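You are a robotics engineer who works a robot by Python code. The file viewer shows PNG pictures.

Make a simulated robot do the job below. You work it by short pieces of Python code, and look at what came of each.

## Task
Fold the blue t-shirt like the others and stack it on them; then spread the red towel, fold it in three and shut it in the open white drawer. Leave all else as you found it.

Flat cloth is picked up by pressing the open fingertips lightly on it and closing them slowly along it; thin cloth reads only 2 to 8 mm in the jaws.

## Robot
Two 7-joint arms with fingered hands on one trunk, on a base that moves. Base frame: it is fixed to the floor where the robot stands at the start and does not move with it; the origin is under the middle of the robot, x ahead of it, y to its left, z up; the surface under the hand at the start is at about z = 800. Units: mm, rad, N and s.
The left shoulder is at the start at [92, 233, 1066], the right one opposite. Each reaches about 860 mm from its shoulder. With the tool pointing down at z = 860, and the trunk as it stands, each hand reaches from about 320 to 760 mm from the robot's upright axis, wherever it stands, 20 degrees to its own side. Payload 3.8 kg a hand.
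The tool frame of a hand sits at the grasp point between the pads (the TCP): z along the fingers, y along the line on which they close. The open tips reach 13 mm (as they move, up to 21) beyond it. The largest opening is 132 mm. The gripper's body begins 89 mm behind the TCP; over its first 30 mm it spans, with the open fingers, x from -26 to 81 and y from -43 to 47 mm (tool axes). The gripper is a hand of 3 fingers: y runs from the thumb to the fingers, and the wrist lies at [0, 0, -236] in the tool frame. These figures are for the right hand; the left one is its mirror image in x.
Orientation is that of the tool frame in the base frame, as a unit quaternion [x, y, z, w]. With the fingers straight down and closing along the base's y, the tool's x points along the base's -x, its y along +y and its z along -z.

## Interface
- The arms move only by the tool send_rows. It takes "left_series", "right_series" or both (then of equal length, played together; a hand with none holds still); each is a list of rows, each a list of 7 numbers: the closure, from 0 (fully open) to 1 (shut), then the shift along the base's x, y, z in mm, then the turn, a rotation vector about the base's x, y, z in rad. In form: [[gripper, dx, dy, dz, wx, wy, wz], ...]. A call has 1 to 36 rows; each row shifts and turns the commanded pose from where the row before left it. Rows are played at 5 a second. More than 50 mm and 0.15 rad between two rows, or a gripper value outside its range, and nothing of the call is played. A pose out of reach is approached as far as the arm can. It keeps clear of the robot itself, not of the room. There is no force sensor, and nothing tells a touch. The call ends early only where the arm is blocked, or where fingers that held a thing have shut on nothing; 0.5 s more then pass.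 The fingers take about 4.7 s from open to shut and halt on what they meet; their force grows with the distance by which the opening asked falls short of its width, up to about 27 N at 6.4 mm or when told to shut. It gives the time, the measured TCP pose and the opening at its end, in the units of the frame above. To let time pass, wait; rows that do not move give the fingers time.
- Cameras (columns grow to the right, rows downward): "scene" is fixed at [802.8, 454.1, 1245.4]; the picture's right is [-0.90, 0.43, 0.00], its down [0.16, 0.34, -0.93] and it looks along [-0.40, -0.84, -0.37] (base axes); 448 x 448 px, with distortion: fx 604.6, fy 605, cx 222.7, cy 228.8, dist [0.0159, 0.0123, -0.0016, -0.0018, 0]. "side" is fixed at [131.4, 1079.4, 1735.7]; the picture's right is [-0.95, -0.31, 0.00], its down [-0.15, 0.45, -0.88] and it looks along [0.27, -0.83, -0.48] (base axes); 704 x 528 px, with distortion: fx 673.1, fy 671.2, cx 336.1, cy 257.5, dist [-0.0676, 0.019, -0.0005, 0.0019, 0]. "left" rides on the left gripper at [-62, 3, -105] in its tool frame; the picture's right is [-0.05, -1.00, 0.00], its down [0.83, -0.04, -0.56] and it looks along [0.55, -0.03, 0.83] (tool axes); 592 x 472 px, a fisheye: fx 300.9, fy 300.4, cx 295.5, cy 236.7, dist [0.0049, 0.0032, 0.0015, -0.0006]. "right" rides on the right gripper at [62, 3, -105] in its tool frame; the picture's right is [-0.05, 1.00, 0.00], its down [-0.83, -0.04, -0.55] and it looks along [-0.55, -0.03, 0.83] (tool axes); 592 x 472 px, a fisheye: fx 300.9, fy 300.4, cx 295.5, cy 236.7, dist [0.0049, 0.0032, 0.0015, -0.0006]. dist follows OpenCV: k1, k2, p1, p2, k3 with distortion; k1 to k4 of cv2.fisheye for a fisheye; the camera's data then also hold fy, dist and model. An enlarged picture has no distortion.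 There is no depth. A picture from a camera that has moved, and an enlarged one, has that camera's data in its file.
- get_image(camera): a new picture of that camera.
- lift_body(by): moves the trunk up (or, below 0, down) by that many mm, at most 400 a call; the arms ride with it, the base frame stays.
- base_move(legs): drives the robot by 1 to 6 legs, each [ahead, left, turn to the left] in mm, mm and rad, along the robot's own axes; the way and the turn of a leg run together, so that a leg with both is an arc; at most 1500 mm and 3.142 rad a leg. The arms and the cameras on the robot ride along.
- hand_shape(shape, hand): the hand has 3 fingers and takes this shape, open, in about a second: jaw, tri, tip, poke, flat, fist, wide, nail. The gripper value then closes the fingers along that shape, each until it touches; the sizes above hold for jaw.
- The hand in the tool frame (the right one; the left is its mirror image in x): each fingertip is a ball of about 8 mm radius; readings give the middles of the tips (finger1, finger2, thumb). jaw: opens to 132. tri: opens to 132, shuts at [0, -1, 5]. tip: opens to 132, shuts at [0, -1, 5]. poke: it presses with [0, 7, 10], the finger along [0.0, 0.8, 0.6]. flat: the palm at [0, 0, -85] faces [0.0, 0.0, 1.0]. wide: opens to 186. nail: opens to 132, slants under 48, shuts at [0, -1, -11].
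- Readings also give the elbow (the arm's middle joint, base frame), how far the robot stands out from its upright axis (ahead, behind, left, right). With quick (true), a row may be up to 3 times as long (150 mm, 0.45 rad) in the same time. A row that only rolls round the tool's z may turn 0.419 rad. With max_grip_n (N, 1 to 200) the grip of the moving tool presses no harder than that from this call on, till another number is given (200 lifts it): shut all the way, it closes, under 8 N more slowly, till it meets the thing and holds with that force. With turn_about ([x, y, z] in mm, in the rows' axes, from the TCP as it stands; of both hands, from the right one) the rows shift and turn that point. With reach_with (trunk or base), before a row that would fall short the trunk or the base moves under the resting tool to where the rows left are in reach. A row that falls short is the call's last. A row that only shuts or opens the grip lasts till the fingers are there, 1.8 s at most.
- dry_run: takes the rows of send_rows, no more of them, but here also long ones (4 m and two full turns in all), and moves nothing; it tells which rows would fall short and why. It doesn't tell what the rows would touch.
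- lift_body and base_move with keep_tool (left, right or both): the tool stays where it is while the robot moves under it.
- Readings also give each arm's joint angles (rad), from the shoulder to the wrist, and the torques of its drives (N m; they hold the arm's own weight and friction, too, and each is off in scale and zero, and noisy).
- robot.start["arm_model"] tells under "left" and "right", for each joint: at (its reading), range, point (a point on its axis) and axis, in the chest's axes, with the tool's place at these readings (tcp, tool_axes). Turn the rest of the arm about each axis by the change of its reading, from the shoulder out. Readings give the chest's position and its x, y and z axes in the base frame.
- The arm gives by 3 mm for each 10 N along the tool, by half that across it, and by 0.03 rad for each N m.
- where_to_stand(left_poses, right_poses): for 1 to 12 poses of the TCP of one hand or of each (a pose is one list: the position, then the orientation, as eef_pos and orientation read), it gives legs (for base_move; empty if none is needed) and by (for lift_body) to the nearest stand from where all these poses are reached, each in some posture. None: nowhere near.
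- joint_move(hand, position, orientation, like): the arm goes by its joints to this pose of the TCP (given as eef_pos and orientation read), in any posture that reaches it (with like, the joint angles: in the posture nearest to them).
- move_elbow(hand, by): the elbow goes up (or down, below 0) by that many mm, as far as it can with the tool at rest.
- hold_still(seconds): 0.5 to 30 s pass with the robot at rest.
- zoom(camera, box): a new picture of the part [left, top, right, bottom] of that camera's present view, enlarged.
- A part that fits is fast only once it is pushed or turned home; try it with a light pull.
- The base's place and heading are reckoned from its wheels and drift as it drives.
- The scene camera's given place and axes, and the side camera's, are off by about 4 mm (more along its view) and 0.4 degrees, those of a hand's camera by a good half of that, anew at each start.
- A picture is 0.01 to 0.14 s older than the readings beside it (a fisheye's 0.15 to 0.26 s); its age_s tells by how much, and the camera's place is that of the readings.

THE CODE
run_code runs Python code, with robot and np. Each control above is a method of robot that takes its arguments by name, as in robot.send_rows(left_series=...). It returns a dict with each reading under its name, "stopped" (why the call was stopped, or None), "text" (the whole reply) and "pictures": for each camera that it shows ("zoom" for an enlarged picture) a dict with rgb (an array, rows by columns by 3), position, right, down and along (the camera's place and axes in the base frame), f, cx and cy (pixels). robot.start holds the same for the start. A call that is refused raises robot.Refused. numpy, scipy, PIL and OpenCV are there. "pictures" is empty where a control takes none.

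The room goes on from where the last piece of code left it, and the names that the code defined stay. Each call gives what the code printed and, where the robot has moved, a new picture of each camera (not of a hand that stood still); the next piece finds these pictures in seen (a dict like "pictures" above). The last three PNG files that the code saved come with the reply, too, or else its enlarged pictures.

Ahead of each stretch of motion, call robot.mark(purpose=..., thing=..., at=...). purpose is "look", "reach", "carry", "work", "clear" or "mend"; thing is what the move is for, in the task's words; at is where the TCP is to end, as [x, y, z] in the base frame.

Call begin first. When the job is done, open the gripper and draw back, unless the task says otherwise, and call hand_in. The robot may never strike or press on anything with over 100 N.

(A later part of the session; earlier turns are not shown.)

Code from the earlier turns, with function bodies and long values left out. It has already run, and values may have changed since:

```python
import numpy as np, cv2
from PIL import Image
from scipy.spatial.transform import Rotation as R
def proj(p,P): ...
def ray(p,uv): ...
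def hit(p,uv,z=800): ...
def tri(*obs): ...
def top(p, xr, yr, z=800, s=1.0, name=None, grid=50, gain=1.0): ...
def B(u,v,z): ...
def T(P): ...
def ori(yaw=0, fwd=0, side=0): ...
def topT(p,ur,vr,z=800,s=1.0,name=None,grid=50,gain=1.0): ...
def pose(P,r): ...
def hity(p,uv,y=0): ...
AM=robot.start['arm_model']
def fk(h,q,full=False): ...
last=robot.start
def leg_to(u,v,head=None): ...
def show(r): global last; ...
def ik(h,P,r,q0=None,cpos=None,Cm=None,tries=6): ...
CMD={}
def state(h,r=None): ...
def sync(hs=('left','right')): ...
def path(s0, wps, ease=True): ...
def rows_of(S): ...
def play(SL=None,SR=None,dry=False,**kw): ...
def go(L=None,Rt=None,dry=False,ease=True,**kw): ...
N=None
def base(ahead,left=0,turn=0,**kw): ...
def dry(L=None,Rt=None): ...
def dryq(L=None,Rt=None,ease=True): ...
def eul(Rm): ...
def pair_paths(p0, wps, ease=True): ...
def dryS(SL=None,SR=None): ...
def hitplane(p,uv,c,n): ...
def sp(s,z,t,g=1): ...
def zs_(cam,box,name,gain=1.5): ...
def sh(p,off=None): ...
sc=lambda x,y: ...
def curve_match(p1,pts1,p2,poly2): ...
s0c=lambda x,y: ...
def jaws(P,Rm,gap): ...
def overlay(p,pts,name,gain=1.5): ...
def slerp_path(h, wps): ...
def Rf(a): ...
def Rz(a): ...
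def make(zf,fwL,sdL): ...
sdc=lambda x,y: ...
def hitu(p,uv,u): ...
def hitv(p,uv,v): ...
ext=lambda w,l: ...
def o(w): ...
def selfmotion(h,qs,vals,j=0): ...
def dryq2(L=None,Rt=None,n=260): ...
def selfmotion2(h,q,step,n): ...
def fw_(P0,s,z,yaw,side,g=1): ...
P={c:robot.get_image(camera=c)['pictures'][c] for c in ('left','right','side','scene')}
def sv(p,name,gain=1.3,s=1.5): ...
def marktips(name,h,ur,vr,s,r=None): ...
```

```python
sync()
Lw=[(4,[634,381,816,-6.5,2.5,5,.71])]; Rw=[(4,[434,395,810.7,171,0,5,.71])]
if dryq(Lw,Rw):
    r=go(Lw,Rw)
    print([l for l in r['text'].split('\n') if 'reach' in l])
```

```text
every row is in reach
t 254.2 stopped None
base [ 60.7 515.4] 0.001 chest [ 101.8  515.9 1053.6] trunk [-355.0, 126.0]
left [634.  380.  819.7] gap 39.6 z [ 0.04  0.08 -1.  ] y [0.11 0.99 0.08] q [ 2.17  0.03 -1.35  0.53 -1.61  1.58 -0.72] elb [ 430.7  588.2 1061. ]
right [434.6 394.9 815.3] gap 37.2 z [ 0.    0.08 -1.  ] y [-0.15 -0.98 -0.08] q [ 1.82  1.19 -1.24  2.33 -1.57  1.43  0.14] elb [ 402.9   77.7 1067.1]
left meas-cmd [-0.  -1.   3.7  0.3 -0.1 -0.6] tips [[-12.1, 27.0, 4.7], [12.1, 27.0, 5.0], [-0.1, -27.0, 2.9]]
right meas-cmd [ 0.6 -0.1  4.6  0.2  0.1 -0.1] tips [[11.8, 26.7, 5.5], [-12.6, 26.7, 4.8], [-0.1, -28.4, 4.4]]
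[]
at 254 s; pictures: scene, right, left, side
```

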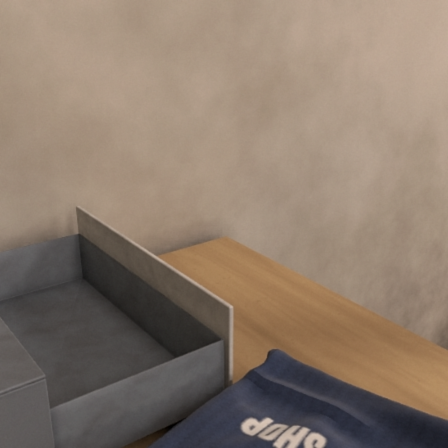

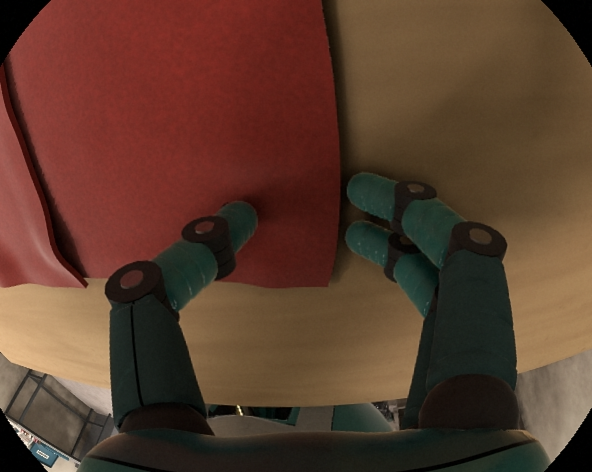

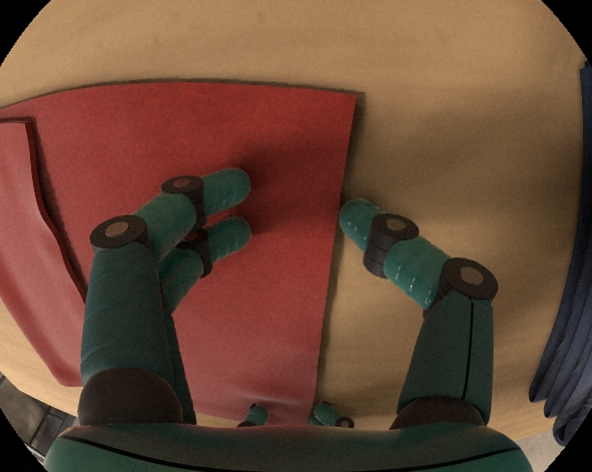

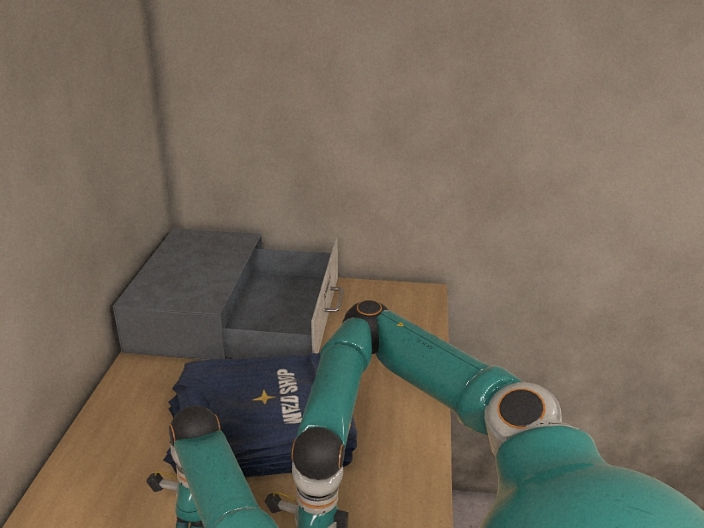

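```python
robot.mark(purpose='work',thing='red towel (pinch right end)',at=B(635.5,394,818).tolist())
r=go([(9,[635.5,394,818,N,N,N,1]),(11,[N]*7)],[(9,[436,408,813,N,N,N,1]),(11,[N]*7)],ease=False)
```

```text
t 256.5 stopped None
base [ 60.7 515.4] 0.001 chest [ 102.7  515.8 1053.6] trunk [-355.0, 126.0]
left [635.5 394.2 818. ] gap 9.6 z [ 0.04  0.08 -1.  ] y [0.11 0.99 0.09] q [ 2.15  0.09 -1.35  0.64 -1.61  1.59 -0.68] elb [ 440.6  608.9 1061.1]
right [436.7 408.2 813.7] gap 7.6 z [-0.    0.09 -1.  ] y [-0.15 -0.98 -0.09] q [ 1.83  1.14 -1.24  2.31 -1.58  1.43  0.16] elb [ 411.3   89.3 1063. ]
left meas-cmd [-0.   0.2  0.   0.1 -0.3 -0.2] tips [[-11.8, 7.5, 3.2], [12.4, 8.3, 3.8], [0.1, -6.5, 0.7]]
right meas-cmd [ 0.7  0.2  0.7  0.3 -0.2  0.3] tips [[12.1, 9.5, 4.4], [-11.8, 8.8, 3.6], [-0.3, -5.6, 1.2]]
at 257 s; pictures: scene, right, left, side
```

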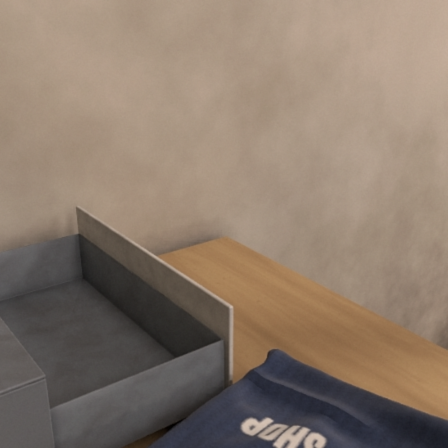

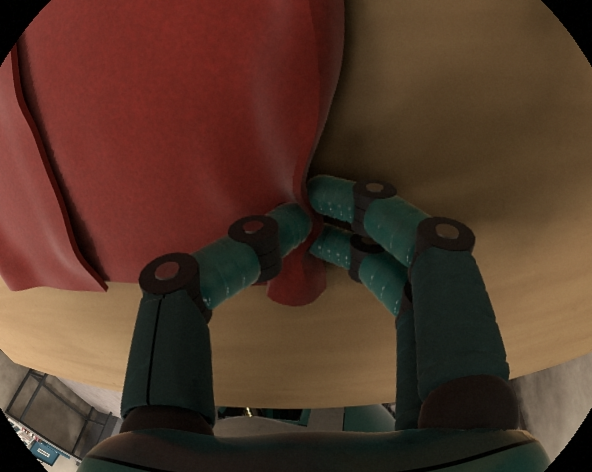

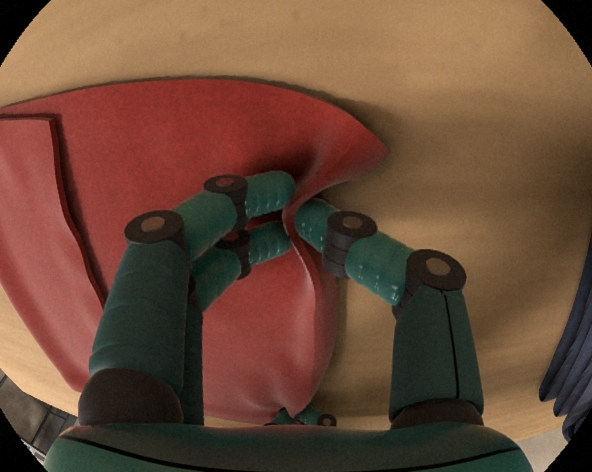

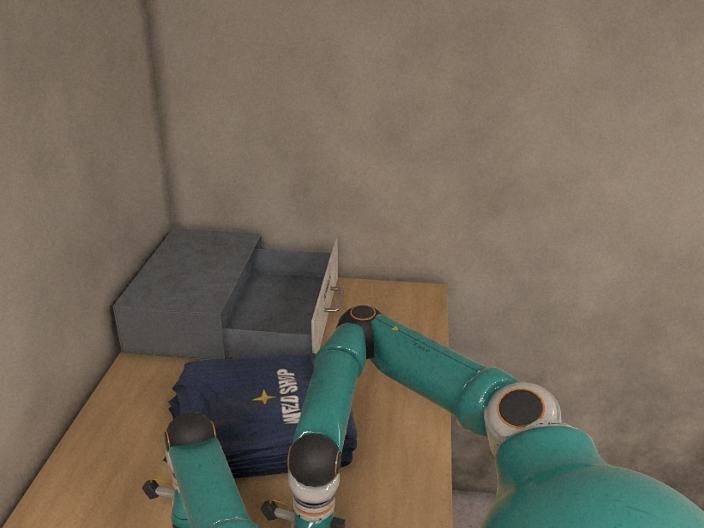

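```python
zs_('left',[210,110,410,310],'a.png',1.8); zs_('right',[210,130,410,330],'b.png',1.8)
```

```text
at 257 s; pictures: a.png, b.png
```

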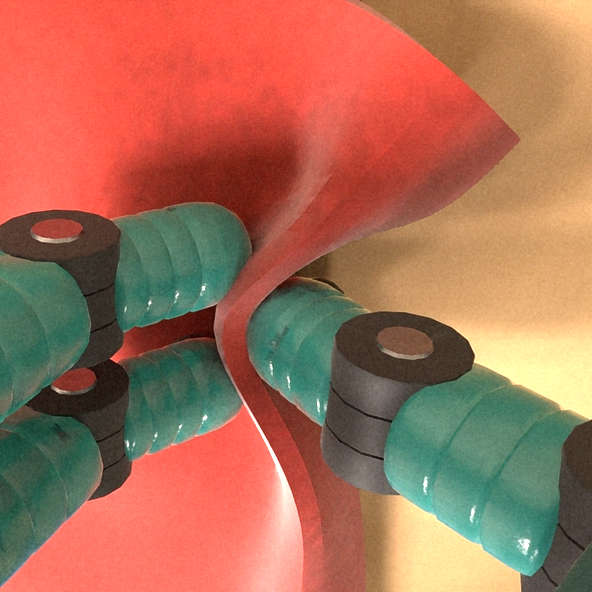

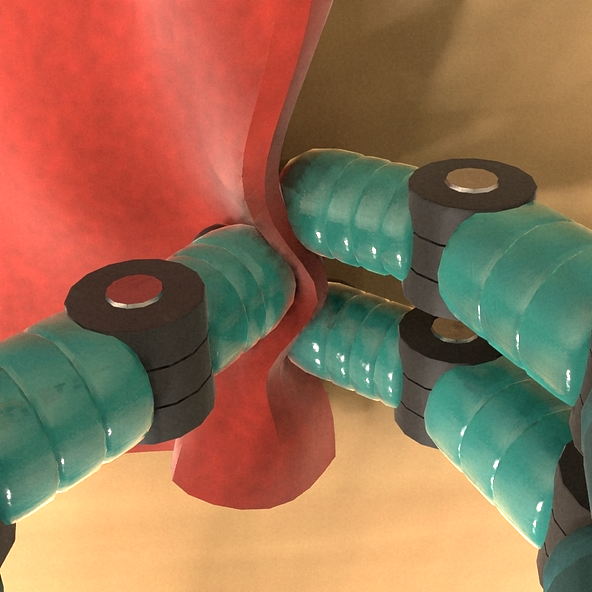

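```python
n_=np.array([0.113,0.994])
PL=CMD['left'][:2].copy(); PR=CMD['right'][:2].copy()
def w2(P0,s,z,yaw,side,g=1,fwd=0): q=P0+n_*s; return [q[0],q[1],z,yaw,fwd,side,g]
prof=[(3,18,862,0),(6,60,903,-5),(9,120,922,-12),(12,180,903,-18),(16,222,858,-22)]
Lw=[(t,w2(PL,s,z,-6.5,sd,1,2.5)) for t,s,z,sd in prof]
Rw=[(t,w2(PR,s*1.015,z-4.5,172,sd)) for t,s,z,sd in prof]
if dryq(Lw,Rw):
    robot.mark(purpose='work',thing='red towel (fold right third over)',at=B(*Lw[-1][1][:3]).tolist())
    r=go(Lw,Rw)
    print([l for l in r['text'].split('\n') if 'reach' in l])
```

```text
every row is in reach
t 260.2 stopped None
base [ 60.7 515.4] 0.001 chest [ 103.1  515.7 1053.1] trunk [-355.0, 126.0]
left [660.8 615.4 857. ] gap 9.2 z [ 0.04 -0.38 -0.92] y [ 0.11  0.92 -0.37] q [ 1.79  0.98 -1.05  1.44 -1.42  1.38 -0.83] elb [ 432.6  906.1 1040.8]
right [462.9 632.2 853.3] gap 6.8 z [ 0.   -0.37 -0.93] y [-0.13 -0.92  0.37] q [ 2.33  0.14 -1.52  1.25 -1.31  1.78  0.14] elb [ 436.   425.6 1116.9]
left meas-cmd [ 0.2  0.7 -1.   0.2 -0.1 -0.3] tips [[-11.8, 7.5, 3.2], [12.4, 8.3, 3.8], [-0.6, -8.1, 1.1]]
right meas-cmd [ 1.5  0.3 -0.2  0.3  0.   0.2] tips [[12.1, 9.5, 4.4], [-11.8, 8.8, 3.6], [-0.3, -4.2, 0.6]]
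[]
at 260 s; pictures: scene, right, left, side
```

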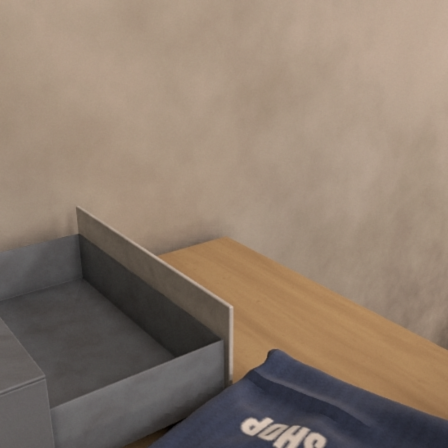

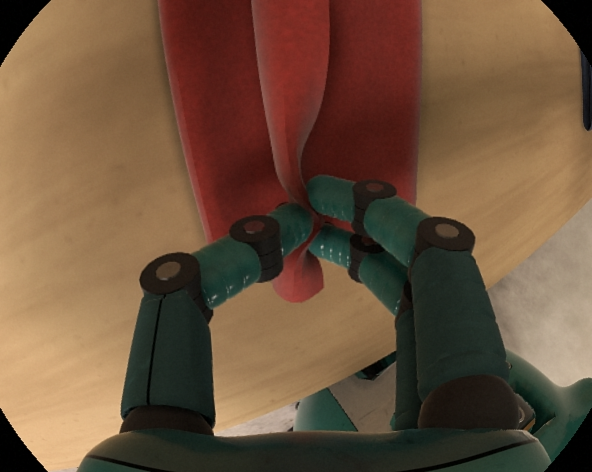

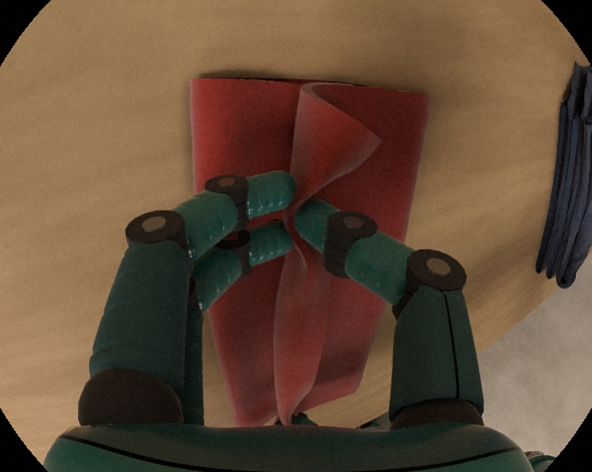

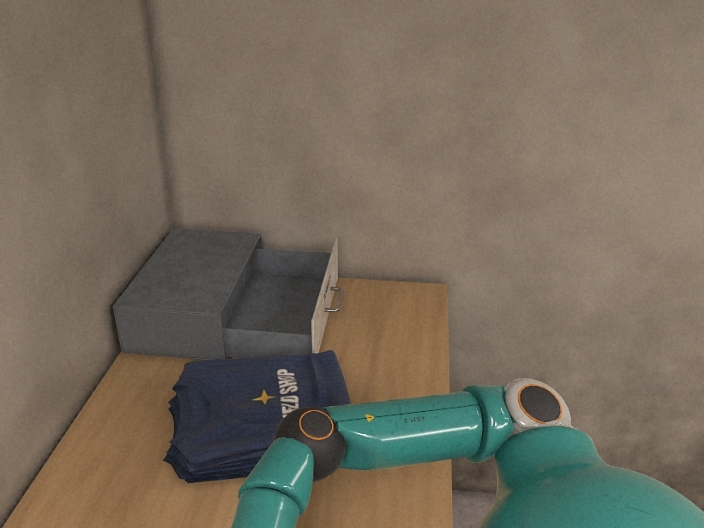

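```python
topT(seen['left'],(360,780),(440,760),z=812,s=2.2,name='a.png',gain=1.6,grid=20); marktips('a.png','left',(360,780),(440,760),2.2)
topT(seen['right'],(360,780),(440,760),z=808,s=2.2,name='b.png',gain=1.6,grid=20); marktips('b.png','right',(360,780),(440,760),2.2)
zs_('left',[180,60,440,320],'c.png',1.8)
```

```text
left [673.5 620.  852.2]
left [649.5 622.6 849.4]
left [660.5 607.4 859. ]
right [473.7 620.4 853.3]
right [450.1 624.3 852.6]
right [463.2 635.9 851.2]
at 260 s; pictures: a.png, b.png, c.png
```

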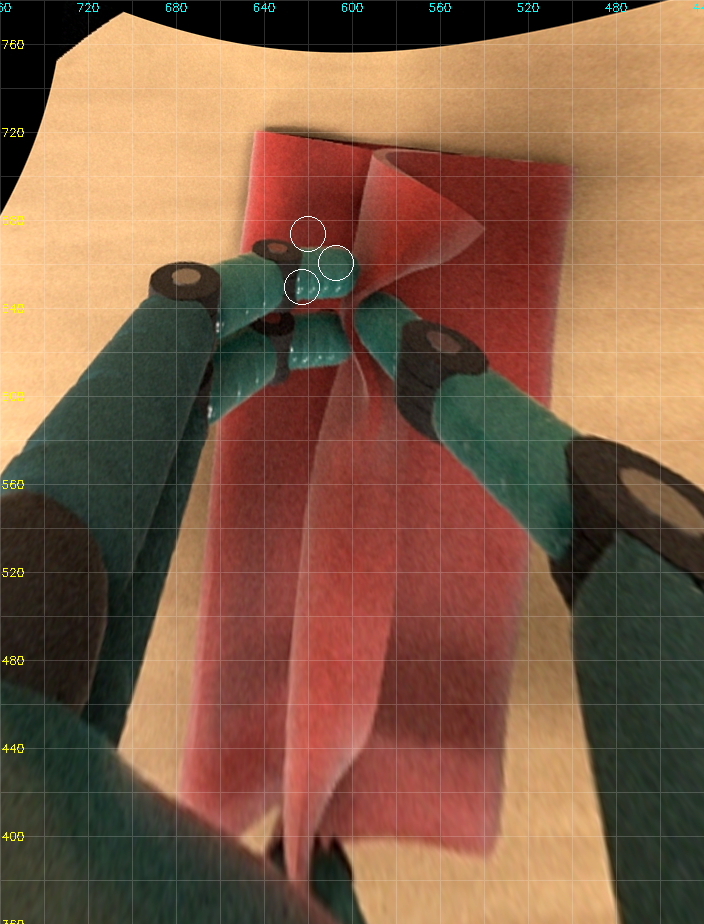

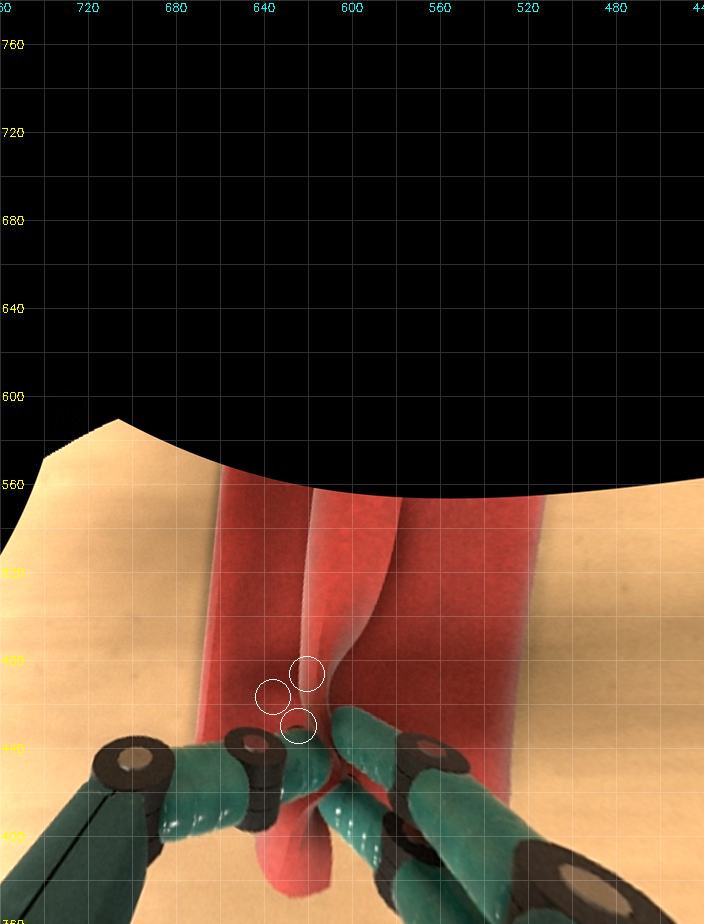

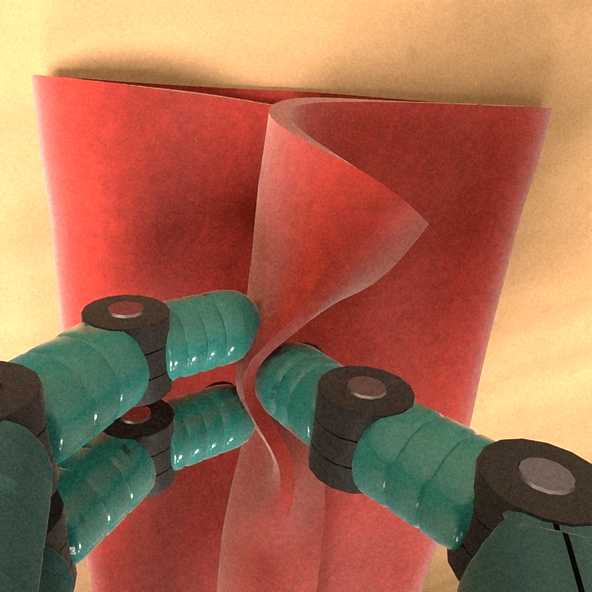

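```python
for sd,fw in ((-35,0),(-40,0),(-45,0),(-45,8),(-50,8),(-50,15)):
    print(sd,fw)
    dryq([(6,w2(PL,242,846,-6.5,-58,1,2.5))],[(6,w2(PR,243,841,172,sd,1,fw))])
```

```text
-35 0
every row is in reach
-40 0
every row is in reach
-45 0
every row is in reach
-45 8
every row is in reach
-50 8
every row is in reach
-50 15
every row is in reach
at 260 s; pictures: scene, side
```

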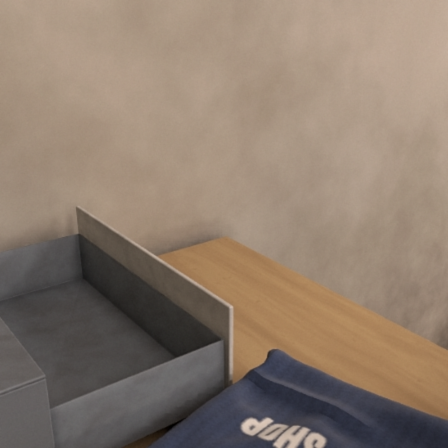

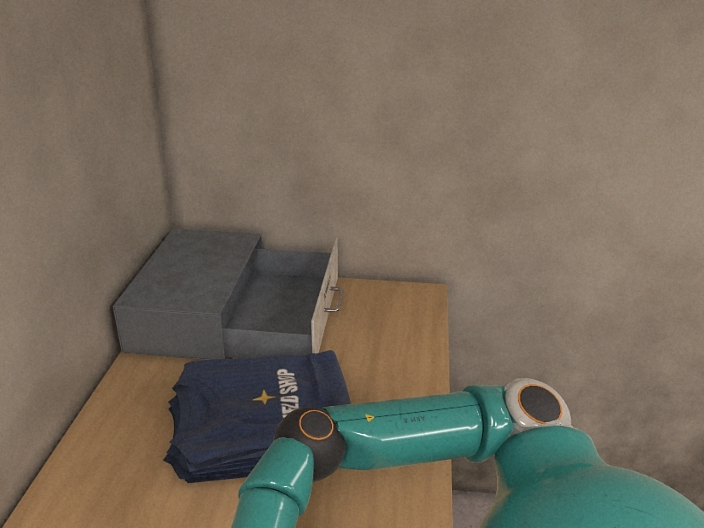

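```python
Lw=[(6,np.add(w2(PL,242,846,-6.5,-56,1,2.5),[2,0,0,0,0,0,0]).tolist())]; Rw=[(6,np.add(w2(PR,243,841,172,-46,1,0),[-2,0,0,0,0,0,0]).tolist())]
robot.mark(purpose='work',thing='red towel (lay the flap down)',at=B(*Lw[-1][1][:3]).tolist())
r=go(Lw,Rw)
print([l for l in r['text'].split('\n') if 'reach' in l])
```

```text
t 261.9 stopped None
base [ 60.7 515.4] 0.001 chest [ 102.9  515.8 1054. ] trunk [-355.0, 126.0]
left [664.9 634.9 845.3] gap 8.4 z [ 0.04 -0.83 -0.56] y [ 0.11  0.56 -0.82] q [ 1.4   1.04 -0.74  1.35 -1.    1.15 -1.3 ] elb [383.8 954.9 963.9]
right [462.1 648.5 842.1] gap 6.0 z [ 0.   -0.7  -0.71] y [-0.14 -0.71  0.69] q [ 2.41 -0.4  -2.04  0.44 -1.02  2.03 -0.28] elb [ 334.9  549.1 1066.7]
left meas-cmd [ 0.1  0.4 -0.7  0.1 -0.2 -0.2] tips [[-12.5, 7.4, 3.3], [11.9, 7.2, 2.9], [-0.6, -8.1, 1.1]]
right meas-cmd [ 0.6 -1.1  1.1  0.2  0.1  1.6] tips [[12.1, 9.5, 4.4], [-11.8, 8.8, 3.6], [-0.3, -4.2, 0.6]]
[]
at 262 s; pictures: scene, right, left, side
```

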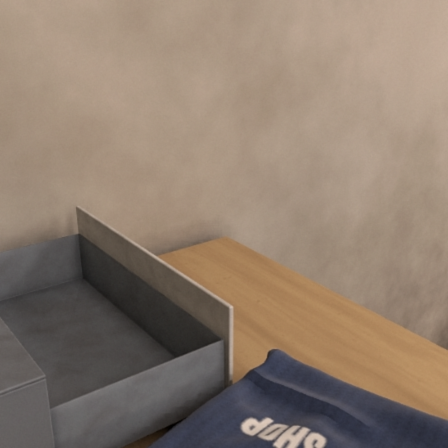

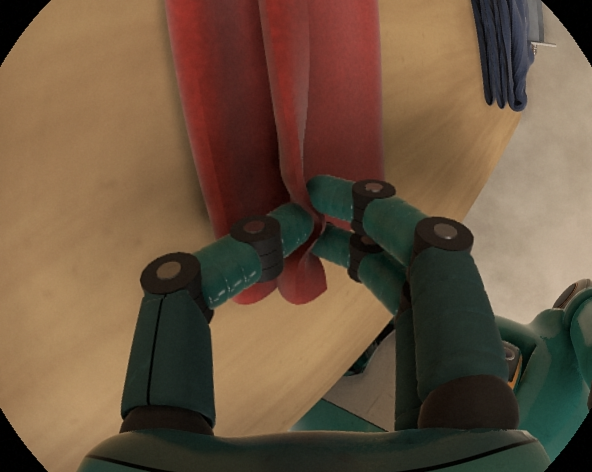

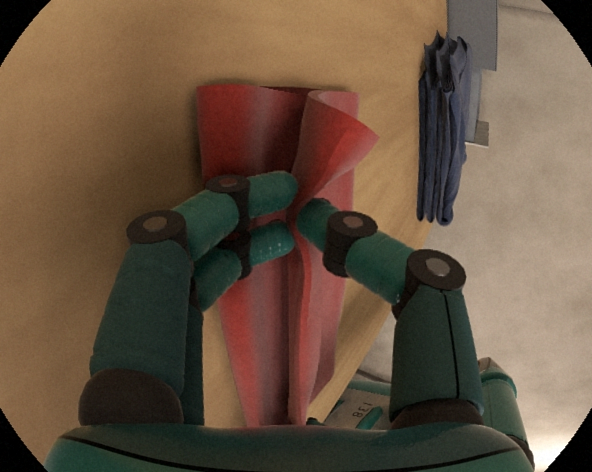

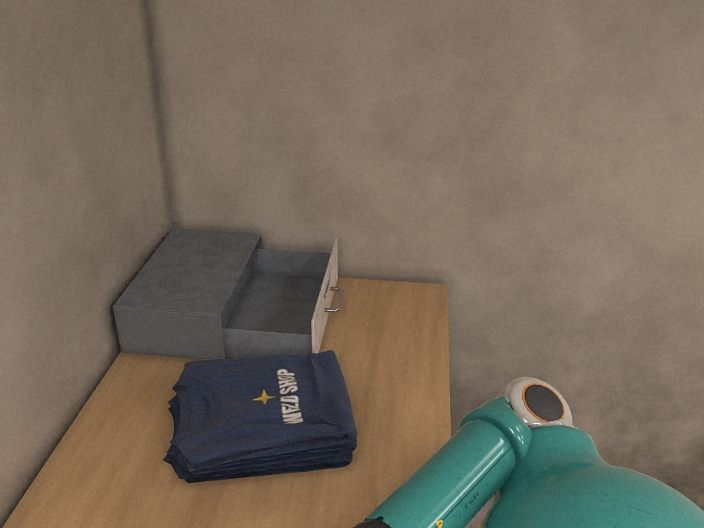

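```python
zs_('left',[180,60,440,320],'a.png',1.8); zs_('right',[150,0,470,320],'b.png',1.8)
topT(seen['left'],(360,780),(440,760),z=815,s=2.2,name='c.png',gain=1.6,grid=20); marktips('c.png','left',(360,780),(440,760),2.2)
print(T(seen['left']['position']),T(seen['right']['position']))
```

```text
left [678.3 636.  838.8]
left [654.  636.9 836.4]
left [664.7 629.5 851.4]
[722.8 721.1 907.7] [523.1 713.3 924.5]
at 262 s; pictures: a.png, b.png, c.png
```

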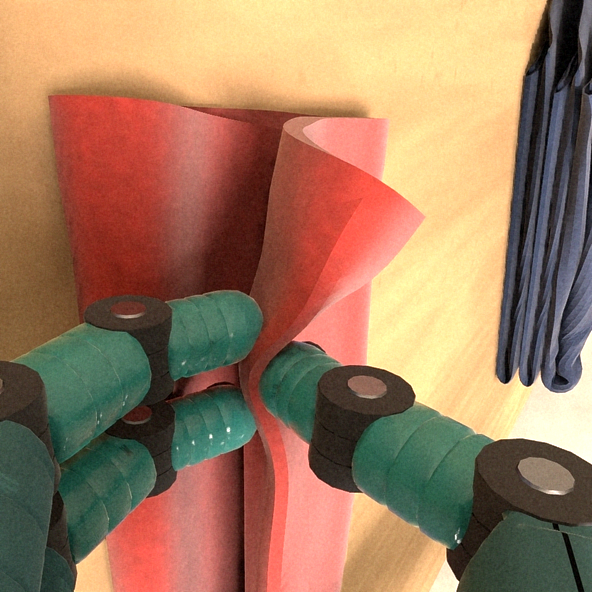

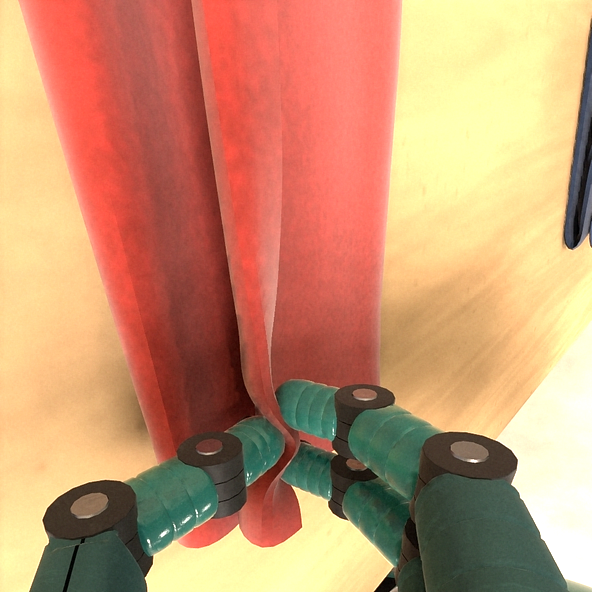

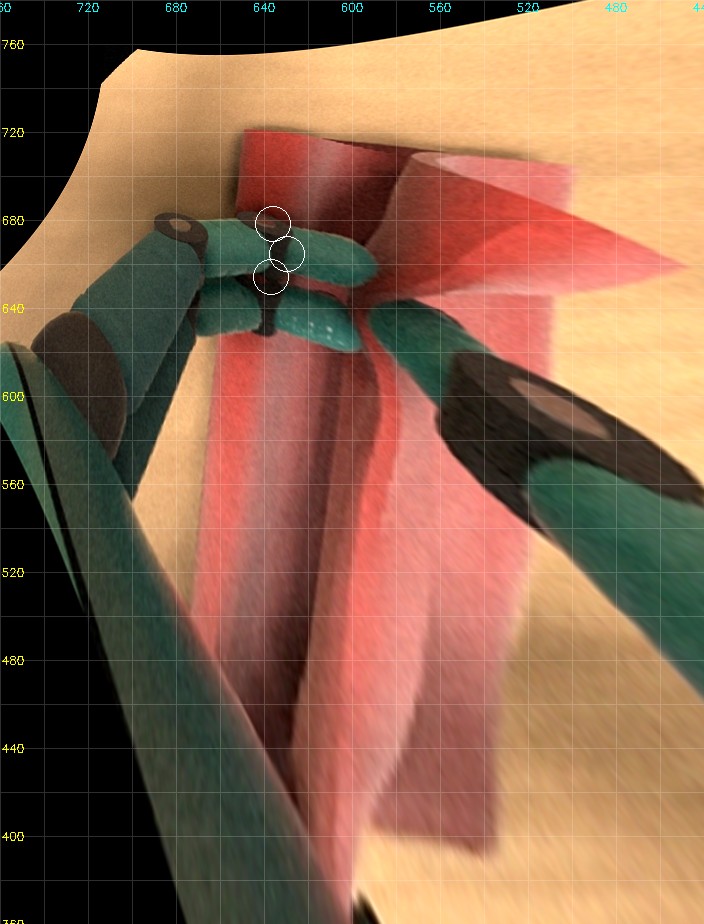

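```python
l0=CMD['left'].copy(); r0=CMD['right'].copy()
Lw=[(3,[l0[0]+3,l0[1]+2,848,N,N,-51,.83]),(8,[l0[0]+33,l0[1]+36,848,N,N,-32,.8]),(12,[l0[0]+38,l0[1]+46,885,N,N,-14,.7])]
Rw=[(3,[r0[0],r0[1]+2,843,N,N,-41,.83]),(8,[r0[0]-4,r0[1]+34,843,N,N,-22,.8]),(12,[r0[0]-8,r0[1]+42,880,N,N,-6,.7])]
if dryq(Lw,Rw):
    robot.mark(purpose='clear',thing='red towel (let go of the flap)',at=B(*Lw[-1][1][:3]).tolist())
    r=go(Lw,Rw)
    print([l for l in r['text'].split('\n') if 'reach' in l])
```

```text
every row is in reach
t 264.8 stopped None
base [ 60.6 515.4] 0.001 chest [ 102.8  516.1 1054.9] trunk [-355.0, 126.0]
left [703.2 680.9 884.6] gap 38.4 z [ 0.05 -0.25 -0.97] y [ 0.11  0.96 -0.24] q [ 1.89  0.96 -1.07  1.19 -1.46  1.55 -1.02] elb [ 440.4  892.5 1067. ]
right [454.  690.6 880.9] gap 37.6 z [ 0.01 -0.08 -1.  ] y [-0.14 -0.99  0.08] q [ 2.66  0.18 -1.83  1.33 -0.88  1.25  0.02] elb [ 398.3  431.6 1214. ]
left meas-cmd [ 0.3  0.4 -0.4  0.   0.2 -0.2] tips [[-12.6, 28.6, 5.4], [11.8, 28.4, 6.3], [1.0, -29.3, 3.7]]
right meas-cmd [ 0.6 -0.9  0.9  0.2  0.3  1.4] tips [[11.7, 27.0, 6.3], [-11.8, 27.9, 6.3], [0.6, -27.7, 4.2]]
[]
at 265 s; pictures: scene, right, left, side
```

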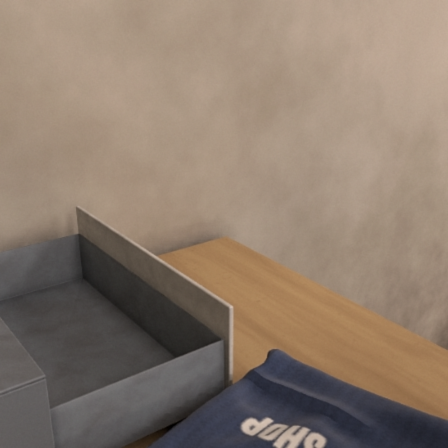

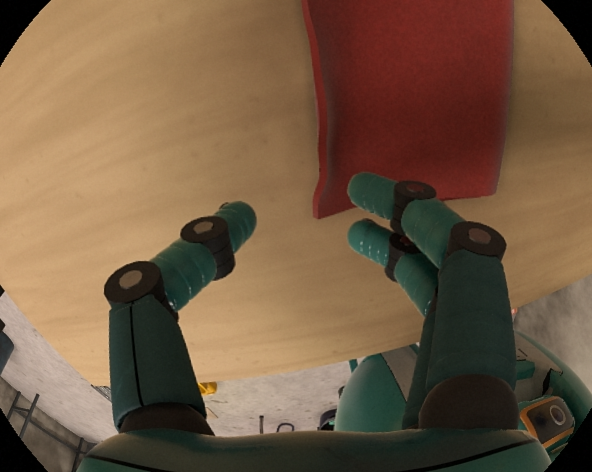

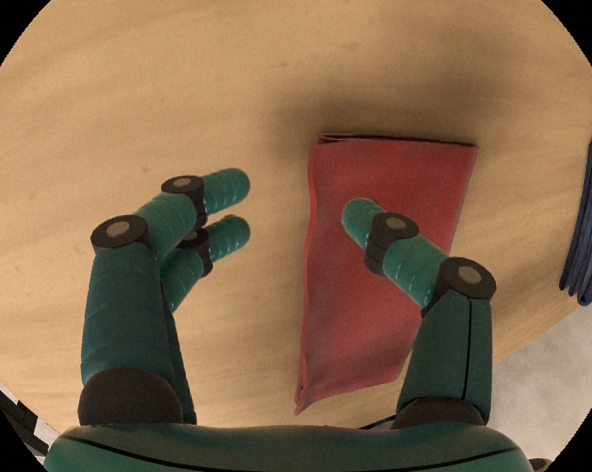

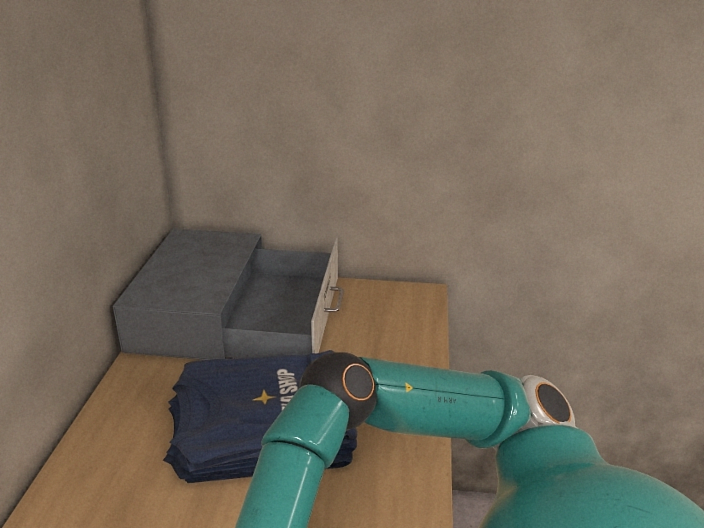

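```python
topT(seen['left'],(360,780),(440,760),z=820,s=2.2,name='a.png',gain=1.6,grid=20)
topT(seen['right'],(360,780),(440,760),z=816,s=2.2,name='b.png',gain=1.6,grid=20)
zs_('left',[270,100,500,330],'c.png',1.8)
print(T(seen['left']['position']),T(seen['right']['position']))
```

```text
[760.5 703.1 989.2] [514.7 687.1 985.7]
at 265 s; pictures: a.png, b.png, c.png
```

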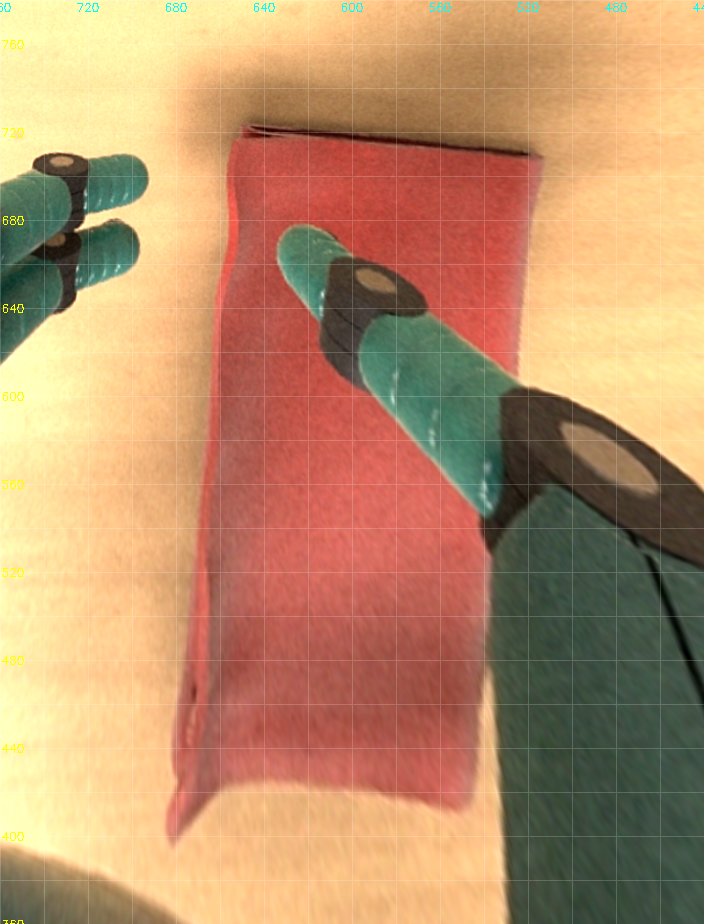

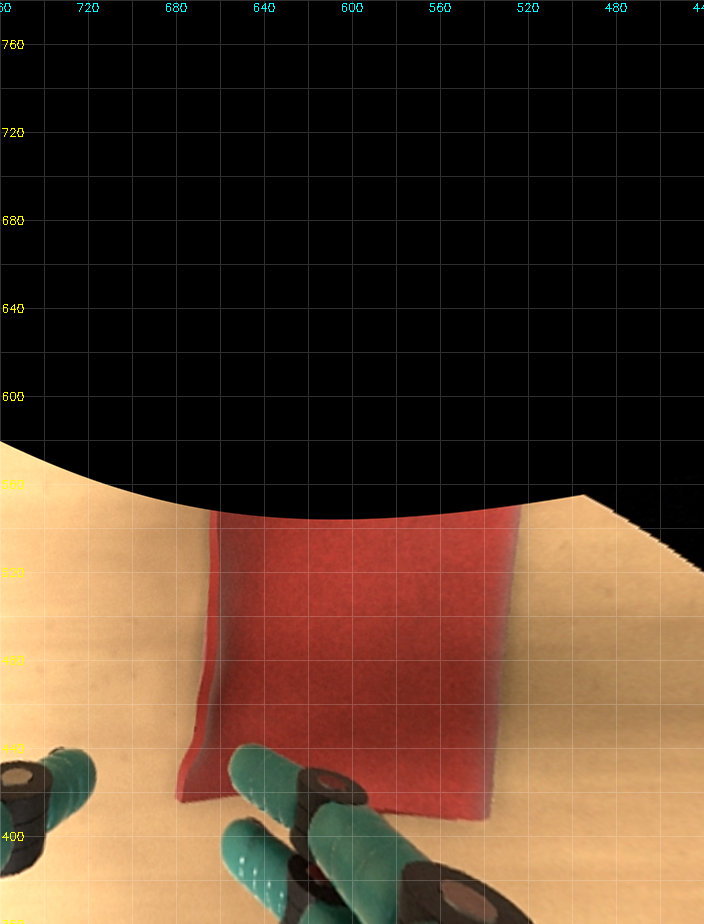

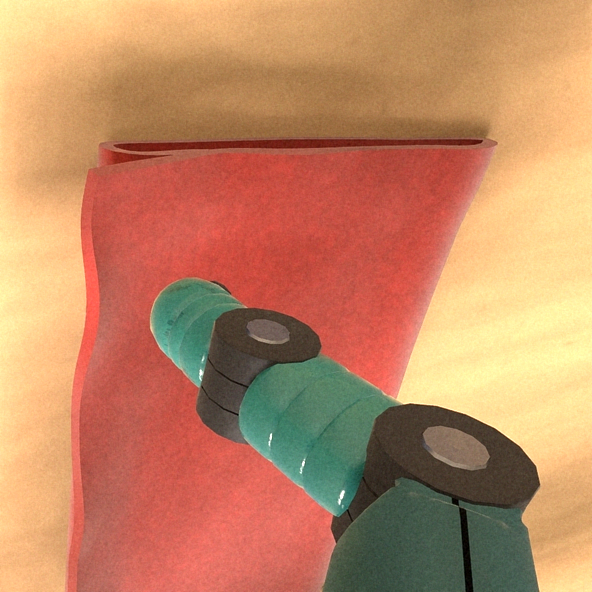

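```python
Cm=np.array(last['chest axes']).T; cp=np.array(last['chest position'])
for h in ('left','right'):
    P_,M_,pts=fk(h,last[h+'_joint angles'],True)
    W=[T(Cm@p+cp) for p in pts]; print(h,np.round(W,0).tolist(),T(Cm@P_+cp))
    print(np.linalg.norm(pts[3]-pts[1]),np.linalg.norm(pts[5]-pts[3]))
print(last['stands out'])
def pose(u,v,z,yaw,fwd=0,side=0): return [*B(u,v,z).tolist(),*ori(yaw,fwd,side).as_quat().tolist()]
w=robot.where_to_stand(left_poses=[pose(642,-228,835,0,5,-10),pose(642,-228,970,0,5,-10)],right_poses=[pose(642,-464,830,180,5,0),pose(642,-464,970,180,5,0)])
print(w['text'][:500])
```

```text
left [[120.0, 690.0, 1045.0], [149.0, 751.0, 1059.0], [232.0, 801.0, 1060.0], [440.0, 892.0, 1067.0], [533.0, 859.0, 1081.0], [692.0, 739.0, 1114.0], [695.0, 725.0, 1060.0]] [703.1 680.5 884.7]
323.7508758173775 299.086641219391
right [[121.0, 342.0, 1045.0], [147.0, 285.0, 1073.0], [223.0, 321.0, 1120.0], [398.0, 432.0, 1215.0], [432.0, 524.0, 1195.0], [453.0, 709.0, 1117.0], [454.0, 705.0, 1062.0]] [454.5 690.6 881.4]
323.78881516511353 299.04536875112245
[730.0, 280.0, 450.0, 310.0]
legs: [[0.0, -750.0, 0.0]]
by: 0.0
at 265 s; pictures: scene, side
```

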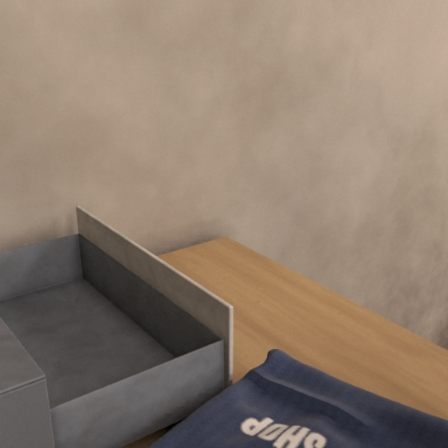

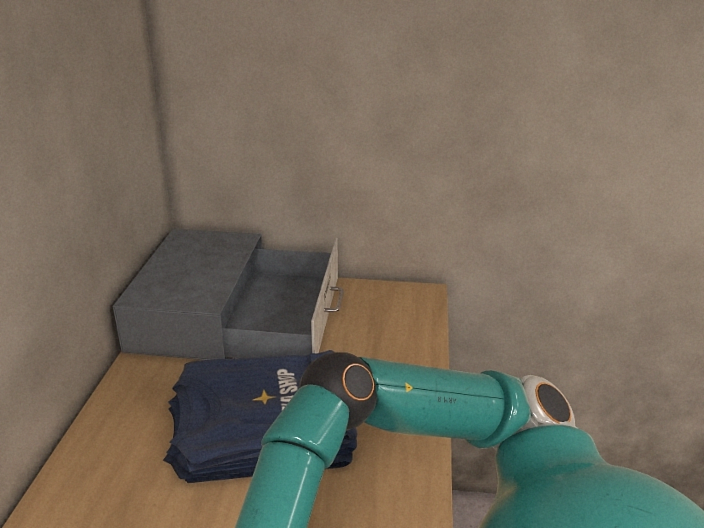

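```python
zs_('right',[300,230,592,472],'a.png',1.8)
sv(P['right'],'b.png',1.6,1.5)
print([k for k in robot.start.keys()])
print(robot.start['text'][:1800])
```

```text
['stopped', 'text', 't', 'left_eef_pos', 'left_orientation', 'left_finger_gap', 'left_shape', 'left_fingertips', 'left_joint angles', 'left_joint torques', 'left_elbow', 'right_eef_pos', 'right_orientation', 'right_finger_gap', 'right_shape', 'right_fingertips', 'right_joint angles', 'right_joint torques', 'right_elbow', 'trunk travel left (down, up)', 'robot x, y, heading', 'stands out', 'chest position', 'chest axes', 'pictures', 'arm_model']
t: 0.0
left_eef_pos: [439.6, 42.4, 940.5]
left_orientation: [-0.003, 1.0, -0.002, 0.003]
left_finger_gap: 132.0
left_shape: jaw
left_fingertips: [[-11.0, 73.1, 4.8], [11.8, 73.4, 4.6], [1.1, -74.6, 3.8]]
left_joint angles: [2.349, 0.939, -1.435, 1.895, -1.213, 1.517, -0.11]
left_joint torques: [18.42, 3.08, 8.64, -1.93, -0.08, 0.04, -0.08]
left_elbow: [375.9, 335.9, 1181.1]
right_eef_pos: [338.0, -277.3, 970.0]
right_orientation: [0.0, 1.0, 0.001, -0.003]
right_finger_gap: 132.0
right_shape: jaw
right_fingertips: [[11.7, 74.2, 5.1], [-11.9, 74.0, 3.9], [0.8, -75.1, 4.0]]
right_joint angles: [0.593, 2.251, 0.257, 2.279, -0.869, 1.388, 2.44]
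right_joint torques: [5.52, 7.54, 4.27, -3.72, 0.01, -0.06, 0.05]
right_elbow: [130.9, -488.9, 1242.0]
trunk travel left (down, up): [-354.0, 127.0]
robot x, y, heading: [3.1, -2.5, 0.002]
stands out: [520.0, 280.0, 390.0, 570.0]
chest position: [46.0, 0.0, 1053.5]
chest axes: [[0.8771, 0.0, -0.4802], [0.0, 1.0, 0.0], [0.4802, 0.0, 0.8771]]
at 265 s; pictures: a.png, b.png
```

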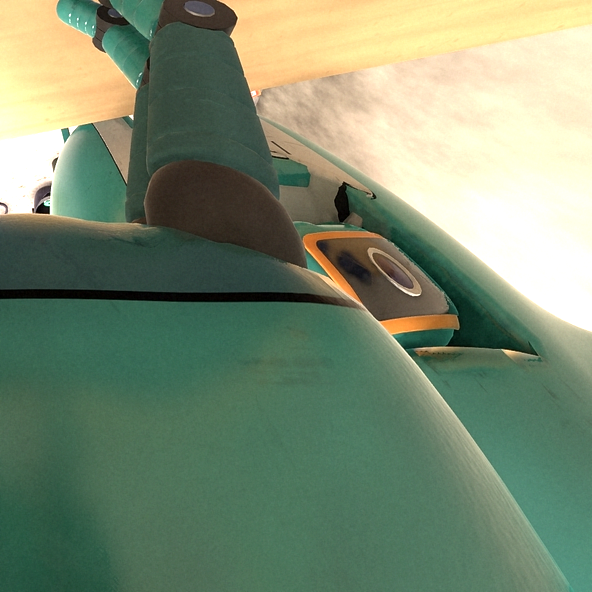

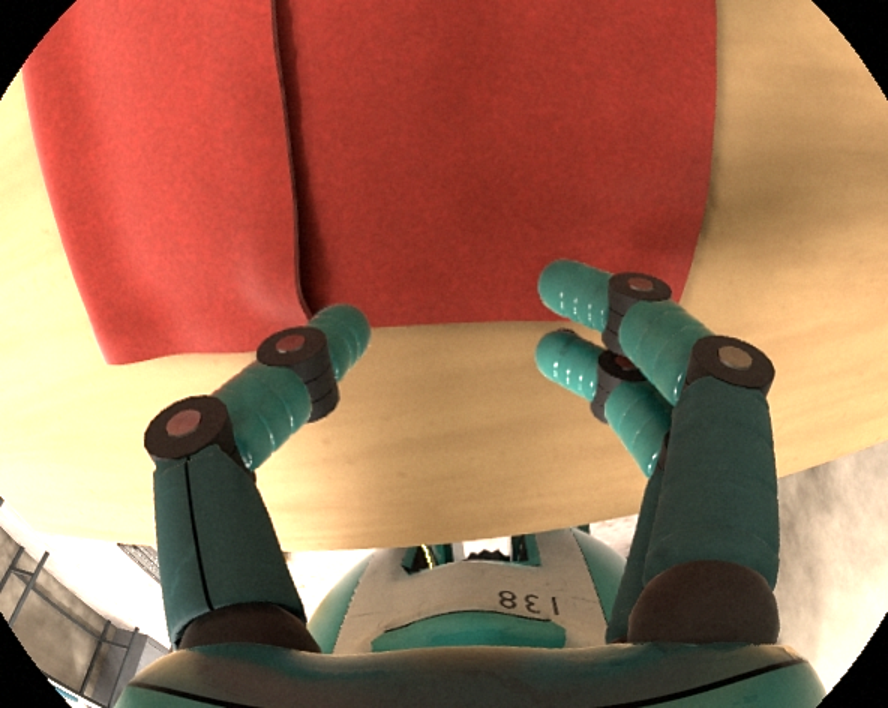

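```python
z=zs_('right',[380,310,500,430],'a.png',1.8)
im=Image.fromarray(np.clip(P['right']['rgb']*1.8,0,255).astype(np.uint8)).crop((230,340,430,440)).resize((1000,500),Image.BICUBIC); im.save('b.png')
```

```text
at 265 s; pictures: a.png, b.png
```

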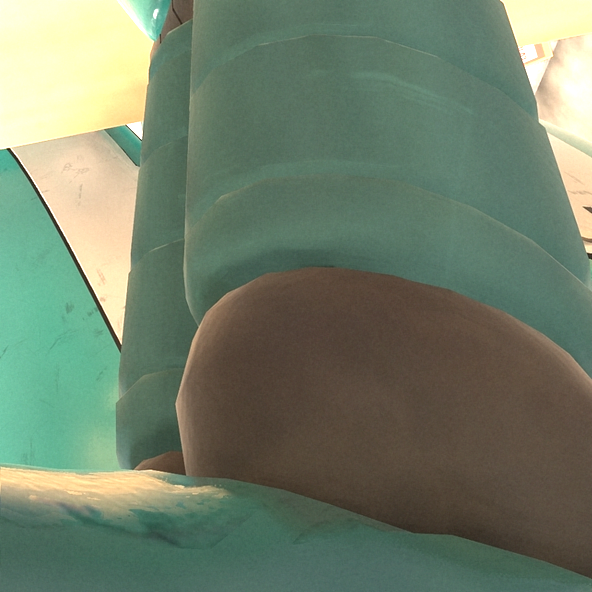

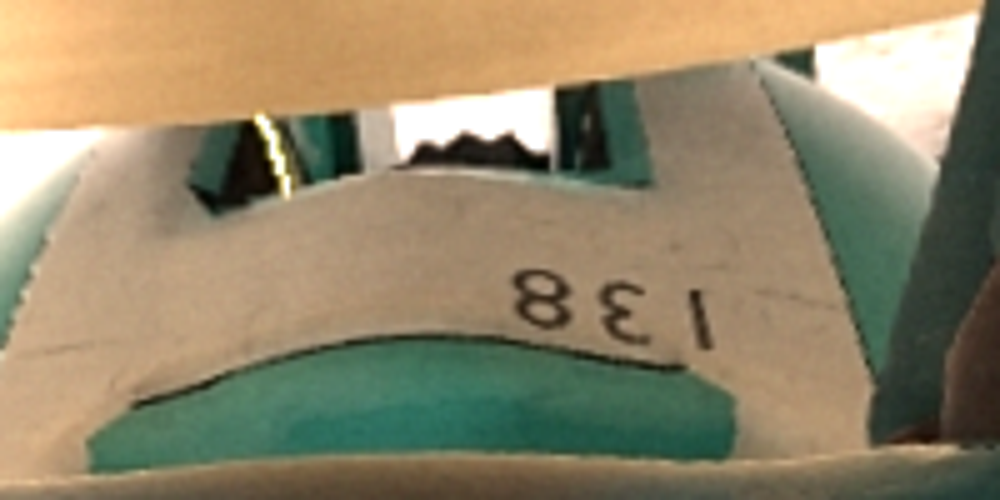

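```python
z=zs_('right',[470,320,550,400],'a.png',1.8)
```

```text
at 265 s; pictures: a.png
```

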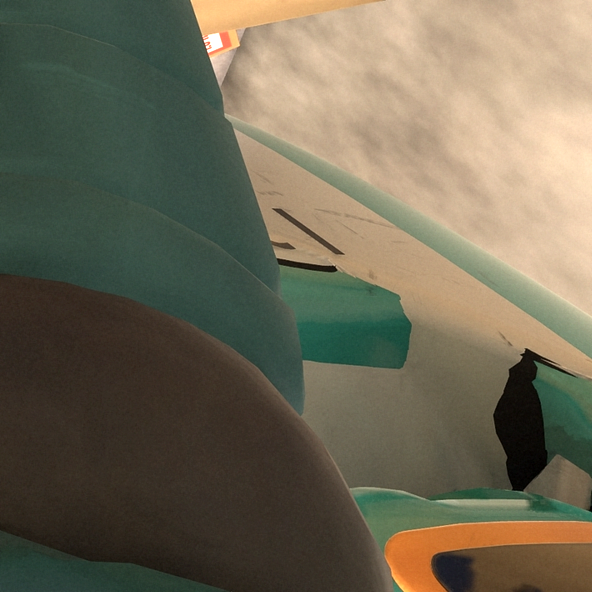

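```python
for a,b in (((276,209),(697,290)),((340,253),(705,348)),((336,270),(685,369))):
    X,res=tri((z,a),(P['right'],(230+b[0]/5-.5,340+b[1]/5-.5))); print(T(X),res)
```

```text
[184.8 447.5 837.5] [0.4 0.4]
[194.1 448.7 856. ] [0.6 0.6]
[193.9 453.4 860. ] [0.5 0.5]
at 265 s; pictures: none, as the robot has not moved
```

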